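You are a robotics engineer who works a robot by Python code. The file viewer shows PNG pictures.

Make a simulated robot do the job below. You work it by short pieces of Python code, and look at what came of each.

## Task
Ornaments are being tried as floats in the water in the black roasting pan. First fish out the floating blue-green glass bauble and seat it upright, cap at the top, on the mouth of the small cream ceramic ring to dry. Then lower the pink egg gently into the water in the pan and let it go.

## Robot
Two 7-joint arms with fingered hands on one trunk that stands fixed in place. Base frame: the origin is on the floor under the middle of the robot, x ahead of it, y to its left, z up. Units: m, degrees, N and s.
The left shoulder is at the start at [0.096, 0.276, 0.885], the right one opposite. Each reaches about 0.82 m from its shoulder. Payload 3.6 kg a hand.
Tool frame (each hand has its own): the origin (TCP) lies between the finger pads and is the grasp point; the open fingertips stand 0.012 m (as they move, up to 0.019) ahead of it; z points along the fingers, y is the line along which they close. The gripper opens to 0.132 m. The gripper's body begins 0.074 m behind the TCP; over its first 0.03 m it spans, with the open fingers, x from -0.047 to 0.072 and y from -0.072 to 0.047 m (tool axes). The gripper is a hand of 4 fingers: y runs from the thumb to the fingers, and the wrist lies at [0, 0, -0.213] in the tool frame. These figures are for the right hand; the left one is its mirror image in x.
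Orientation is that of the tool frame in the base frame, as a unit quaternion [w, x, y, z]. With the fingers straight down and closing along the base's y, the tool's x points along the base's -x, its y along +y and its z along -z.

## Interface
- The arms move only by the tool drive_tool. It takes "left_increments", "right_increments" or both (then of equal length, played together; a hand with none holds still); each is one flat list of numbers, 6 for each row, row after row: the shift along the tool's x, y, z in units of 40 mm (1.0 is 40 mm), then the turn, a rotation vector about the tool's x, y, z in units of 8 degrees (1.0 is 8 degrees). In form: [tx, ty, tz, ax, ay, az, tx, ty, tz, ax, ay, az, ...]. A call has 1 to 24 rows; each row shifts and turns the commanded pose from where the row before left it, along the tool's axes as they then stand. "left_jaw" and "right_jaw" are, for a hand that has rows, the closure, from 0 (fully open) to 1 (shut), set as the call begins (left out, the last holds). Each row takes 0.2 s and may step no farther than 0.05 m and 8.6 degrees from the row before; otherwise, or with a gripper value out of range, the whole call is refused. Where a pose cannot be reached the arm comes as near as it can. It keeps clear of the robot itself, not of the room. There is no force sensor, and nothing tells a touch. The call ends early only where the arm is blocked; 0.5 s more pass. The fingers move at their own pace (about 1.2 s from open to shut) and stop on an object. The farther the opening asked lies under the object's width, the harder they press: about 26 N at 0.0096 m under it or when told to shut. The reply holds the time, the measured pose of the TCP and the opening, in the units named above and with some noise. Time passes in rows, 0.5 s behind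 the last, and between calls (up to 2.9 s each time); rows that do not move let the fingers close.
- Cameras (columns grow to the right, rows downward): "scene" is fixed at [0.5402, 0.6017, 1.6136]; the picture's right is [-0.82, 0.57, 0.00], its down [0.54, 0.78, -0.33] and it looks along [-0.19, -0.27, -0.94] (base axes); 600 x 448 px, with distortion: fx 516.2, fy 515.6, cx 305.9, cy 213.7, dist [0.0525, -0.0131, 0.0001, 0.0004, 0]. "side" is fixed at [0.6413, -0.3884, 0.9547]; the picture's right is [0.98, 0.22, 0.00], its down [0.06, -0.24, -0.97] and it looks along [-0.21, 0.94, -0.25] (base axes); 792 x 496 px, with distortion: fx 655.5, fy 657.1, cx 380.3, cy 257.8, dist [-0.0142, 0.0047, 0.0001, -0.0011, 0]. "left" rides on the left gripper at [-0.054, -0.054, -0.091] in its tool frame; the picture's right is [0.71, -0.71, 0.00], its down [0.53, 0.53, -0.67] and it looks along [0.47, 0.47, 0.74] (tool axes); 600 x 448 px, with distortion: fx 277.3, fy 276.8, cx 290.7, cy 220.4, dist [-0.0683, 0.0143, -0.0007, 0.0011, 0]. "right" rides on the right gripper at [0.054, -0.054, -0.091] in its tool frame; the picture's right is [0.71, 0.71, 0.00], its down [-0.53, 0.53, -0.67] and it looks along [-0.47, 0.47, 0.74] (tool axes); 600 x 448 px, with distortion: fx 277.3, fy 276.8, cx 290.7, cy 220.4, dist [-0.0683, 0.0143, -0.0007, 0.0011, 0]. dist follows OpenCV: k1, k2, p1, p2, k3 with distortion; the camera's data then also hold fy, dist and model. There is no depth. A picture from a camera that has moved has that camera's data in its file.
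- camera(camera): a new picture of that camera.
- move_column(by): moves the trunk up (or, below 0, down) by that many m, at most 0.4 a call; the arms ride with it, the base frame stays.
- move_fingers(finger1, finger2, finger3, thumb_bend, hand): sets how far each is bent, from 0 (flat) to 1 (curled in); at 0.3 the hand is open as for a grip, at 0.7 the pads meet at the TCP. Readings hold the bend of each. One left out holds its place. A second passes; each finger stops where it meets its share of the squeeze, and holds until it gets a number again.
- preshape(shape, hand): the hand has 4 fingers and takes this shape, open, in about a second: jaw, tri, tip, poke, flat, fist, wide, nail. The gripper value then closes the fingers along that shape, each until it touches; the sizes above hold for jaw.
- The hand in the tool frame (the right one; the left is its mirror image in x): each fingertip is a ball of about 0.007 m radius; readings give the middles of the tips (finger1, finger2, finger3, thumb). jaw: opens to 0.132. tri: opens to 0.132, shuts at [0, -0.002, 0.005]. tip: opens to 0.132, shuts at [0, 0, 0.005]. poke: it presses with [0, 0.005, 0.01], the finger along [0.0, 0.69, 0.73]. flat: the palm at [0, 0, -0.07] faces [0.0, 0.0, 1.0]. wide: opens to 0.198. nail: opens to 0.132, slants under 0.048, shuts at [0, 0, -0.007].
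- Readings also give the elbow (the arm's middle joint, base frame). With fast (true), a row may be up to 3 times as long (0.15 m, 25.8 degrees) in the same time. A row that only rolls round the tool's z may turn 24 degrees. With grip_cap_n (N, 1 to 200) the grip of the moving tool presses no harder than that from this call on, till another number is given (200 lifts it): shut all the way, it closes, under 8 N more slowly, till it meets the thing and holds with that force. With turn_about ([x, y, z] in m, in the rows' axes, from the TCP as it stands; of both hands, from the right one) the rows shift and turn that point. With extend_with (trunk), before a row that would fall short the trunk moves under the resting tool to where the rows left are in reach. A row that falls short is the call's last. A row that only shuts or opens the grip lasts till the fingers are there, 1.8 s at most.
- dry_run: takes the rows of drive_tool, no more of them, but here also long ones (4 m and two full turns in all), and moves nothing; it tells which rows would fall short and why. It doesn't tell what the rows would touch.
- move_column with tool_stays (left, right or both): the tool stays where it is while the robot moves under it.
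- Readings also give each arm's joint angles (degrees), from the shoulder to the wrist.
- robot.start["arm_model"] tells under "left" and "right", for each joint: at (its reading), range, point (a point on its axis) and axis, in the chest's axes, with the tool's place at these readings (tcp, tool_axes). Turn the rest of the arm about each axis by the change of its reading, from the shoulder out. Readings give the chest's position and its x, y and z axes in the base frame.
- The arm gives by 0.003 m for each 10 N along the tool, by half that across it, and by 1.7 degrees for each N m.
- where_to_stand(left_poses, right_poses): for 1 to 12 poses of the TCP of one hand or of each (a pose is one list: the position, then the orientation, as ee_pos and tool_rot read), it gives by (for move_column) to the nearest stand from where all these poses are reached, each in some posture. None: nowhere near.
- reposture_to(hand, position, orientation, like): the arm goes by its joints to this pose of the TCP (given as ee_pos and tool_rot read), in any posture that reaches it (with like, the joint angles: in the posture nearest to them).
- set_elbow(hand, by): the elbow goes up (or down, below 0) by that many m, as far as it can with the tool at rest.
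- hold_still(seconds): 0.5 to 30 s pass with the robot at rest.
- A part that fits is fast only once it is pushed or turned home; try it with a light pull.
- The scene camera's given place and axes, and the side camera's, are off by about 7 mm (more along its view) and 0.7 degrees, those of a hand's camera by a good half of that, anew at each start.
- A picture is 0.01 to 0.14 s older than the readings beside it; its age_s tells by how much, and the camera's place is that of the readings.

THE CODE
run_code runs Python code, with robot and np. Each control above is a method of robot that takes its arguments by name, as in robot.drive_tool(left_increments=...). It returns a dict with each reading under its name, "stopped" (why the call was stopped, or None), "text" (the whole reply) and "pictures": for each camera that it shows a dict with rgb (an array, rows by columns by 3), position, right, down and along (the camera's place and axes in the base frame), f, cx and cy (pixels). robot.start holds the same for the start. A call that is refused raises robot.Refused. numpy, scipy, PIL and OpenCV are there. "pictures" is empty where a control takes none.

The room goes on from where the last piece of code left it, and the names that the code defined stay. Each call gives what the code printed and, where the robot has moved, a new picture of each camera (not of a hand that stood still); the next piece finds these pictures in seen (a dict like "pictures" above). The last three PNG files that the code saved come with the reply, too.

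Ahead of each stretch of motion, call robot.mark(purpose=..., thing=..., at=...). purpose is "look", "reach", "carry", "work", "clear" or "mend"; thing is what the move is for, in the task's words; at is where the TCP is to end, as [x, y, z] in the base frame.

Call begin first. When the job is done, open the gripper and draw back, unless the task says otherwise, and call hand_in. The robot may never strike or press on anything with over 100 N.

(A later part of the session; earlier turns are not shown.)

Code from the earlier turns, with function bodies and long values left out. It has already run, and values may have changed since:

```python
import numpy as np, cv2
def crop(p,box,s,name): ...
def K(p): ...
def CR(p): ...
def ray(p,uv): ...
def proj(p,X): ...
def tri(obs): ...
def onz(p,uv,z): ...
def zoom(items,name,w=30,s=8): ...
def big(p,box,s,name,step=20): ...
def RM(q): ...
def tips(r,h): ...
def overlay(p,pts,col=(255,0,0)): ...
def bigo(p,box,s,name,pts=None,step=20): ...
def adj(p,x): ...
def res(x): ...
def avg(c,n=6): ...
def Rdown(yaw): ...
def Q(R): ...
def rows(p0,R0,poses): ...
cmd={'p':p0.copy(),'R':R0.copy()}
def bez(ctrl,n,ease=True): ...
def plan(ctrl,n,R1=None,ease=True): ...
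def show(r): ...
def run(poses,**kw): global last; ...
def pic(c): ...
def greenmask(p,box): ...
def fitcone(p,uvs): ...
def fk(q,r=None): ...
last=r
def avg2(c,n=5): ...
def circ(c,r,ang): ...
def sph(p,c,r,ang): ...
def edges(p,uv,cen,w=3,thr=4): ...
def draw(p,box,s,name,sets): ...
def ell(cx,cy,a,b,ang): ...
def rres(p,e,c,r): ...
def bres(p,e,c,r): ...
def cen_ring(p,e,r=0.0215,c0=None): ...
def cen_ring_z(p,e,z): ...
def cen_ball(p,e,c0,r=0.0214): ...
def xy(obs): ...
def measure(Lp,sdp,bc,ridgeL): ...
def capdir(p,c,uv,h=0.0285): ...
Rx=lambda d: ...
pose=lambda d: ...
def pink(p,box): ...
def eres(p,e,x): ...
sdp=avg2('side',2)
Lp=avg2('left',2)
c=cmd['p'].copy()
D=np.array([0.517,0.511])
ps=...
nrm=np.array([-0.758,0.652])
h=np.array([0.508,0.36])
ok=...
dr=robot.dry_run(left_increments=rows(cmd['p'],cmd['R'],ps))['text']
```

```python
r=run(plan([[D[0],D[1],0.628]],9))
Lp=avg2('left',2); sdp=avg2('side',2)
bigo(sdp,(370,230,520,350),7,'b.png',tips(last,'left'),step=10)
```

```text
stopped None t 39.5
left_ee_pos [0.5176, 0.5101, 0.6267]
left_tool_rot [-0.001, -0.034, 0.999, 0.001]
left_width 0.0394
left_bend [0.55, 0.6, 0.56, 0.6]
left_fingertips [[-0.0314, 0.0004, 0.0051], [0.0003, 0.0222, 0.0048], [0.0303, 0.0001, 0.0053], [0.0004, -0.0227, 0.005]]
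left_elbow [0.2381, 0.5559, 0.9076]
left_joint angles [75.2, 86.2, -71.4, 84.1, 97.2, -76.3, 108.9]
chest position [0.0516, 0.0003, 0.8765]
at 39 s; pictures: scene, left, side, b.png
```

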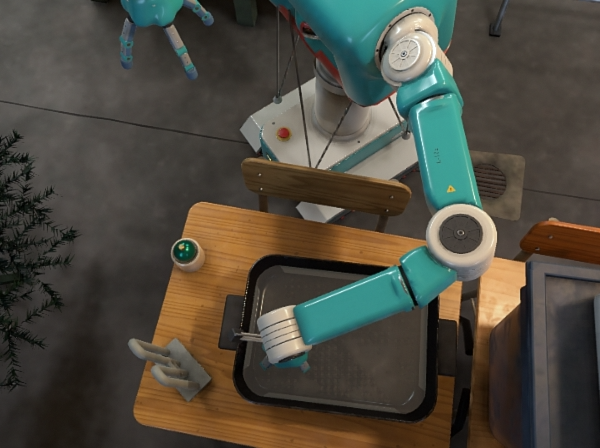

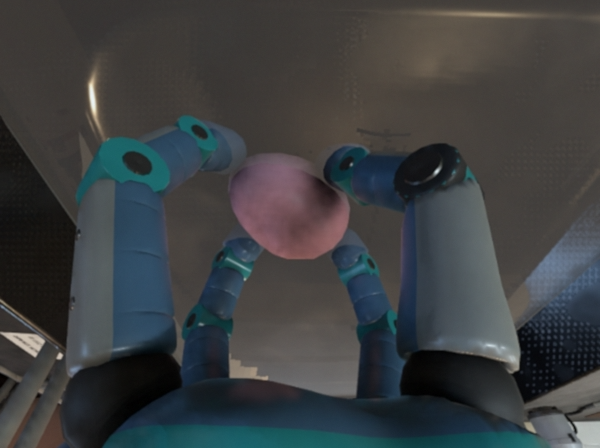

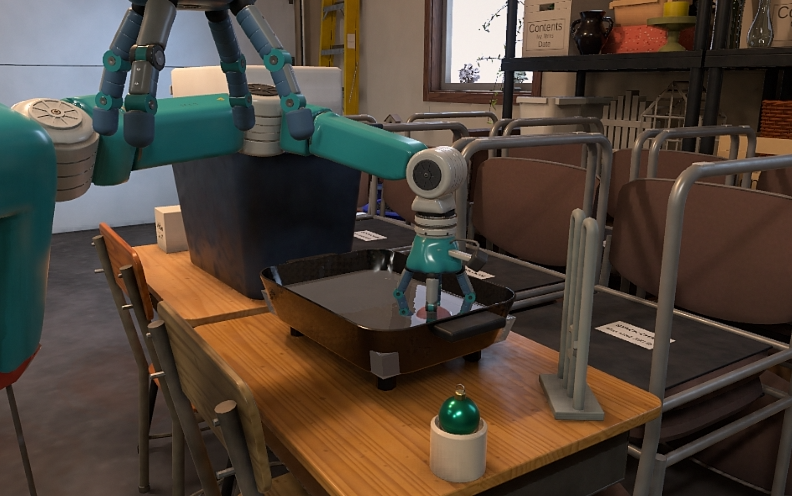

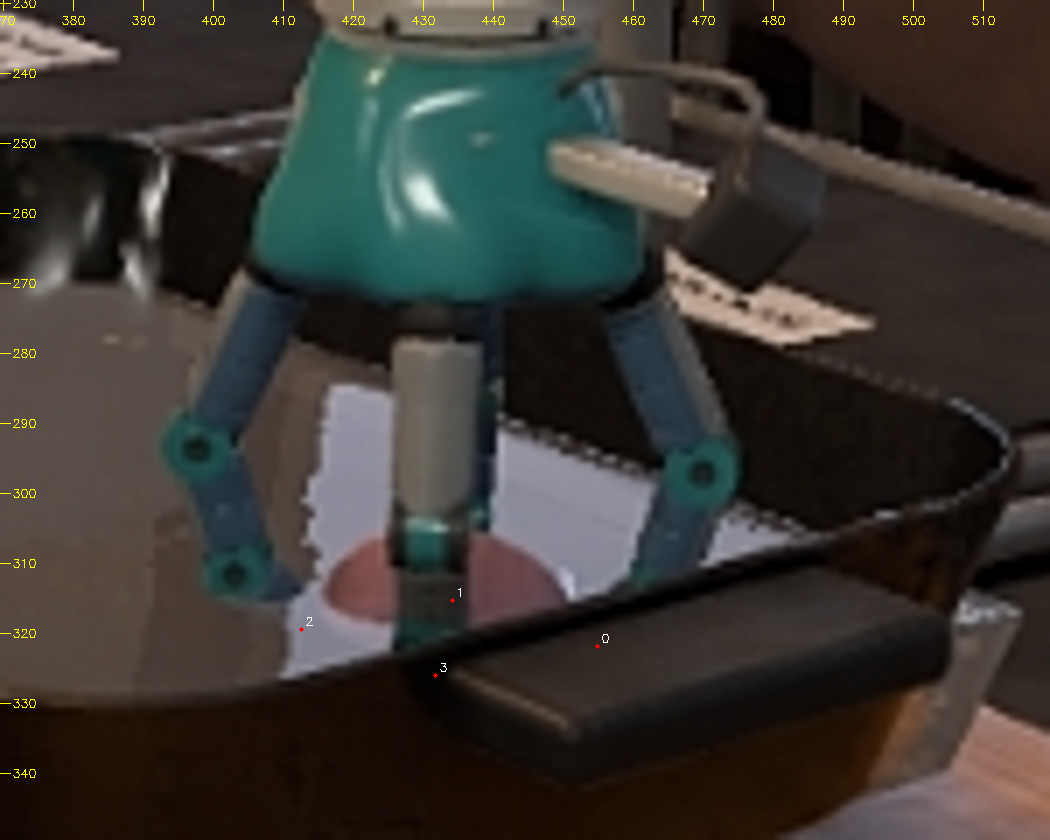

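```python
robot.mark(purpose='clear',thing='pink egg',at=[0.50,0.475,0.80])
r=run([(cmd['p'],cmd['R'])],left_jaw=0.36)
```

```text
stopped None t 40.4
left_ee_pos [0.517, 0.5108, 0.626]
left_tool_rot [-0.001, -0.034, 0.999, 0.001]
left_width 0.0837
left_bend [0.45, 0.45, 0.45, 0.45]
left_fingertips [[-0.0491, 0.0004, 0.0051], [0.0, 0.049, 0.0055], [0.0487, 0.0002, 0.0042], [-0.0005, -0.0491, 0.0049]]
left_elbow [0.2381, 0.5559, 0.9076]
left_joint angles [75.2, 86.3, -71.4, 84.3, 97.3, -76.3, 109.0]
chest position [0.0517, 0.0003, 0.8765]
at 41 s; pictures: scene, left, side
```

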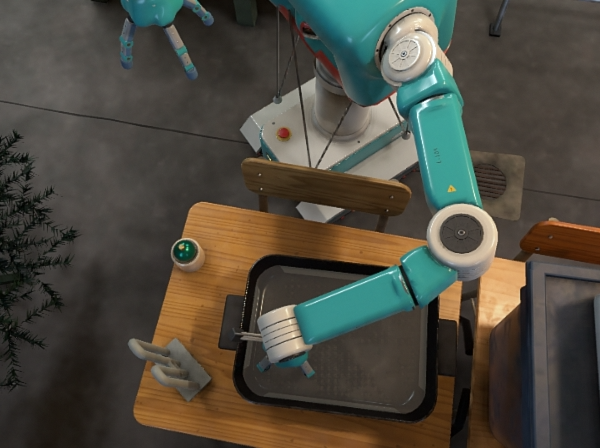

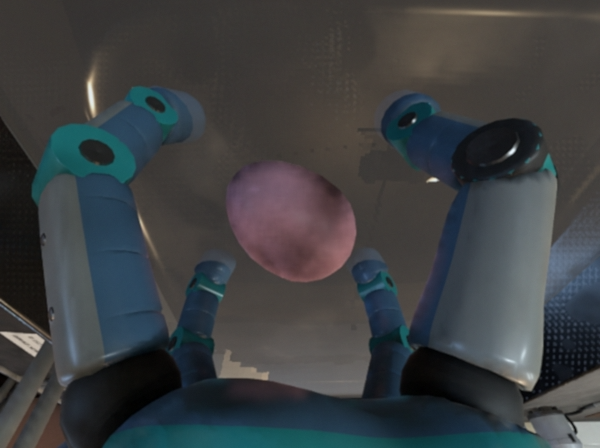

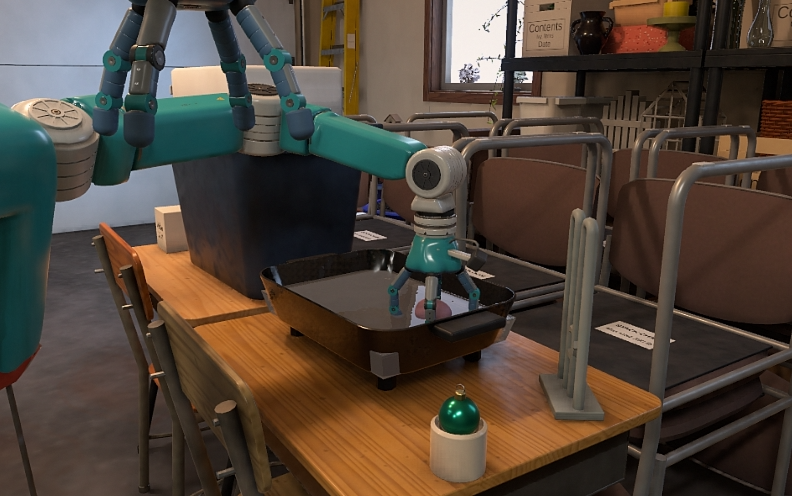

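```python
c=cmd['p'].copy()
robot.mark(purpose='clear',thing='pink egg',at=[0.505,0.46,0.82])
r=run(plan([[c[0],c[1],0.72],[c[0],c[1],0.77],[0.505,0.46,0.82]],10))
sdp=avg2('side',3); scp=avg2('scene',3)
bigo(sdp,(340,240,620,496),4,'b.png',None,step=20)
bigo(scp,(130,200,460,448),3,'a.png',None,step=20)
```

```text
stopped None t 44.1
left_ee_pos [0.5051, 0.4592, 0.8174]
left_tool_rot [-0.001, -0.034, 0.999, 0.001]
left_width 0.0838
left_bend [0.44, 0.44, 0.45, 0.45]
left_fingertips [[-0.0491, 0.0004, 0.0051], [0.0, 0.049, 0.0055], [0.0487, 0.0002, 0.0042], [-0.0005, -0.0491, 0.0049]]
left_elbow [0.2385, 0.5462, 0.9628]
left_joint angles [93.2, 88.9, -60.7, 88.4, 102.1, -103.3, 117.8]
chest position [0.0517, 0.0002, 0.8765]
at 44 s; pictures: scene, left, side, b.png, a.png
```

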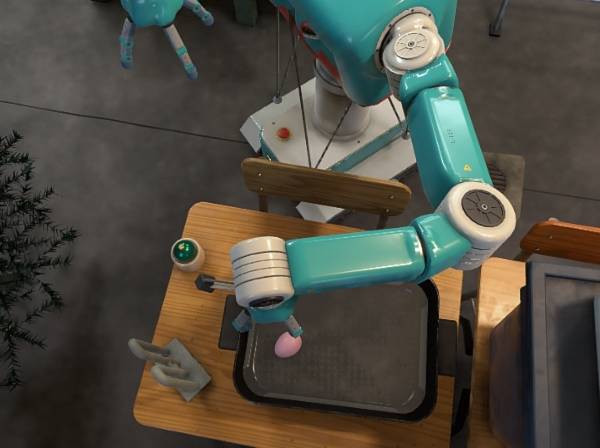

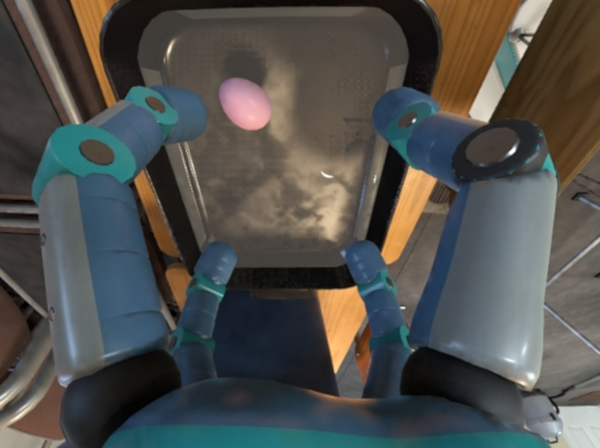

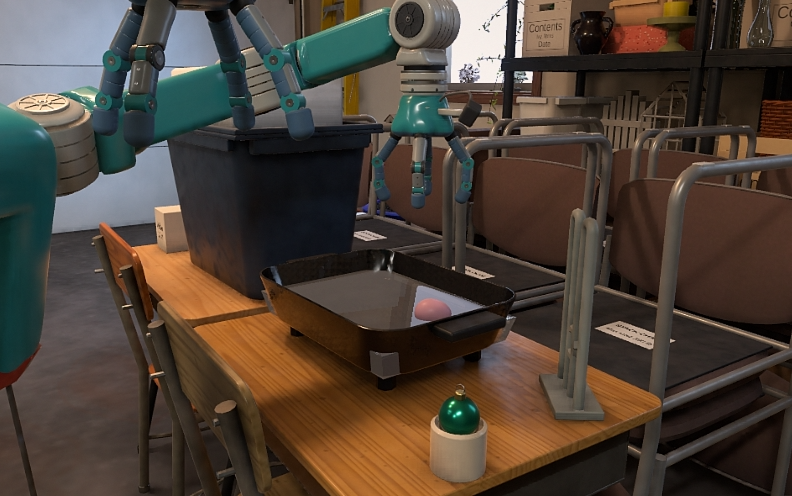

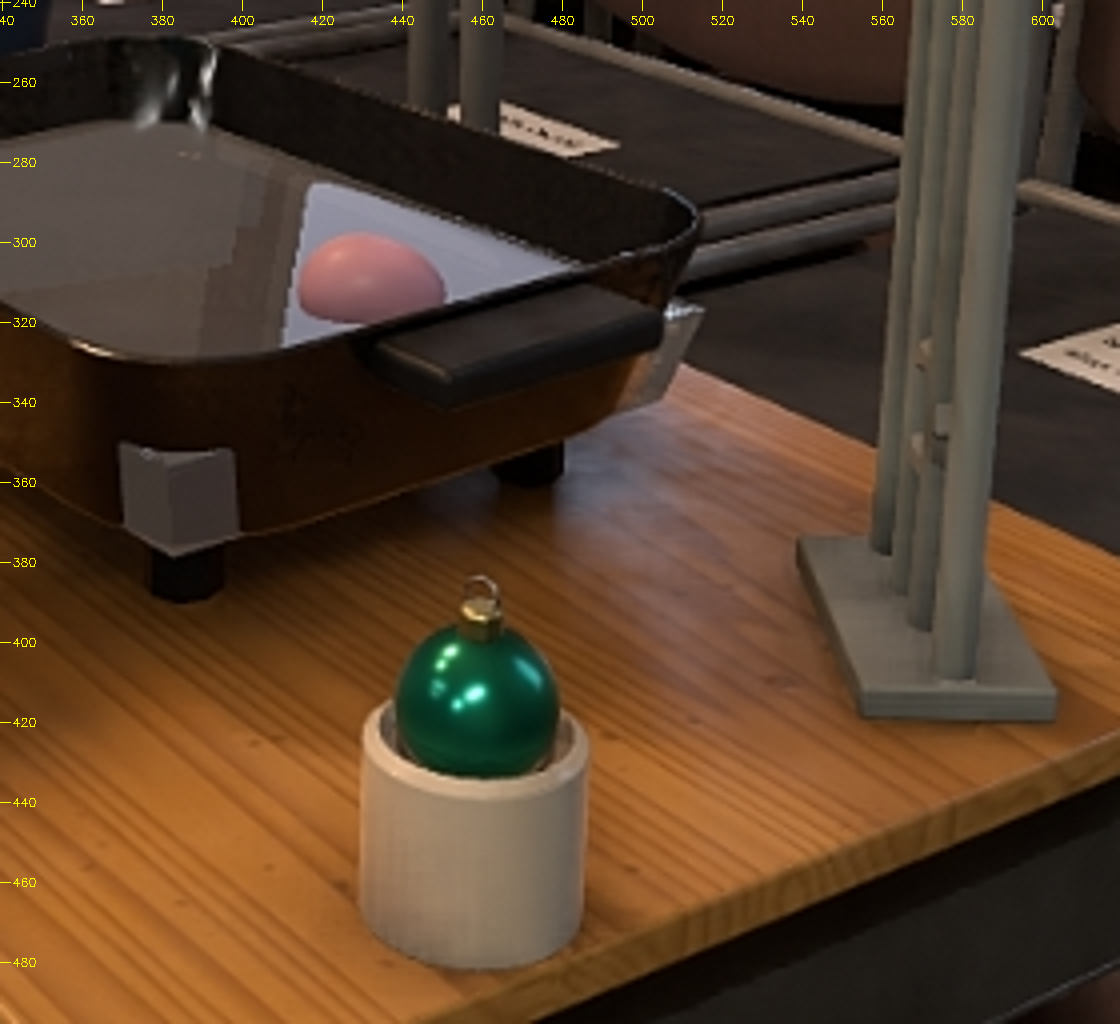

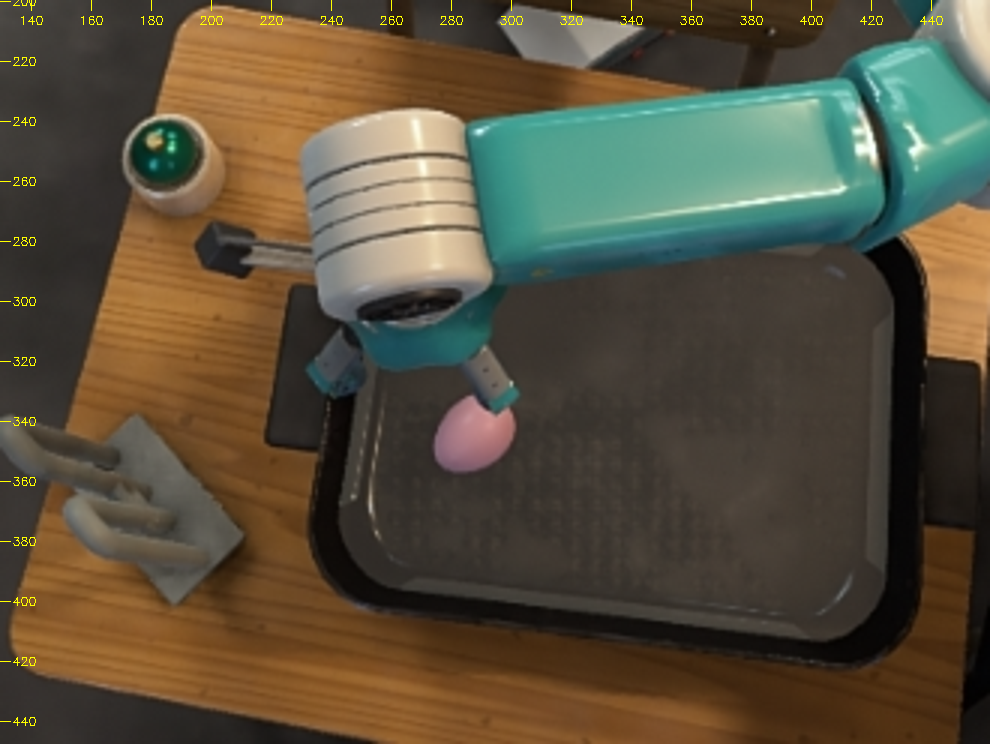

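Request:
hand_in()

```text
Handed in.
```

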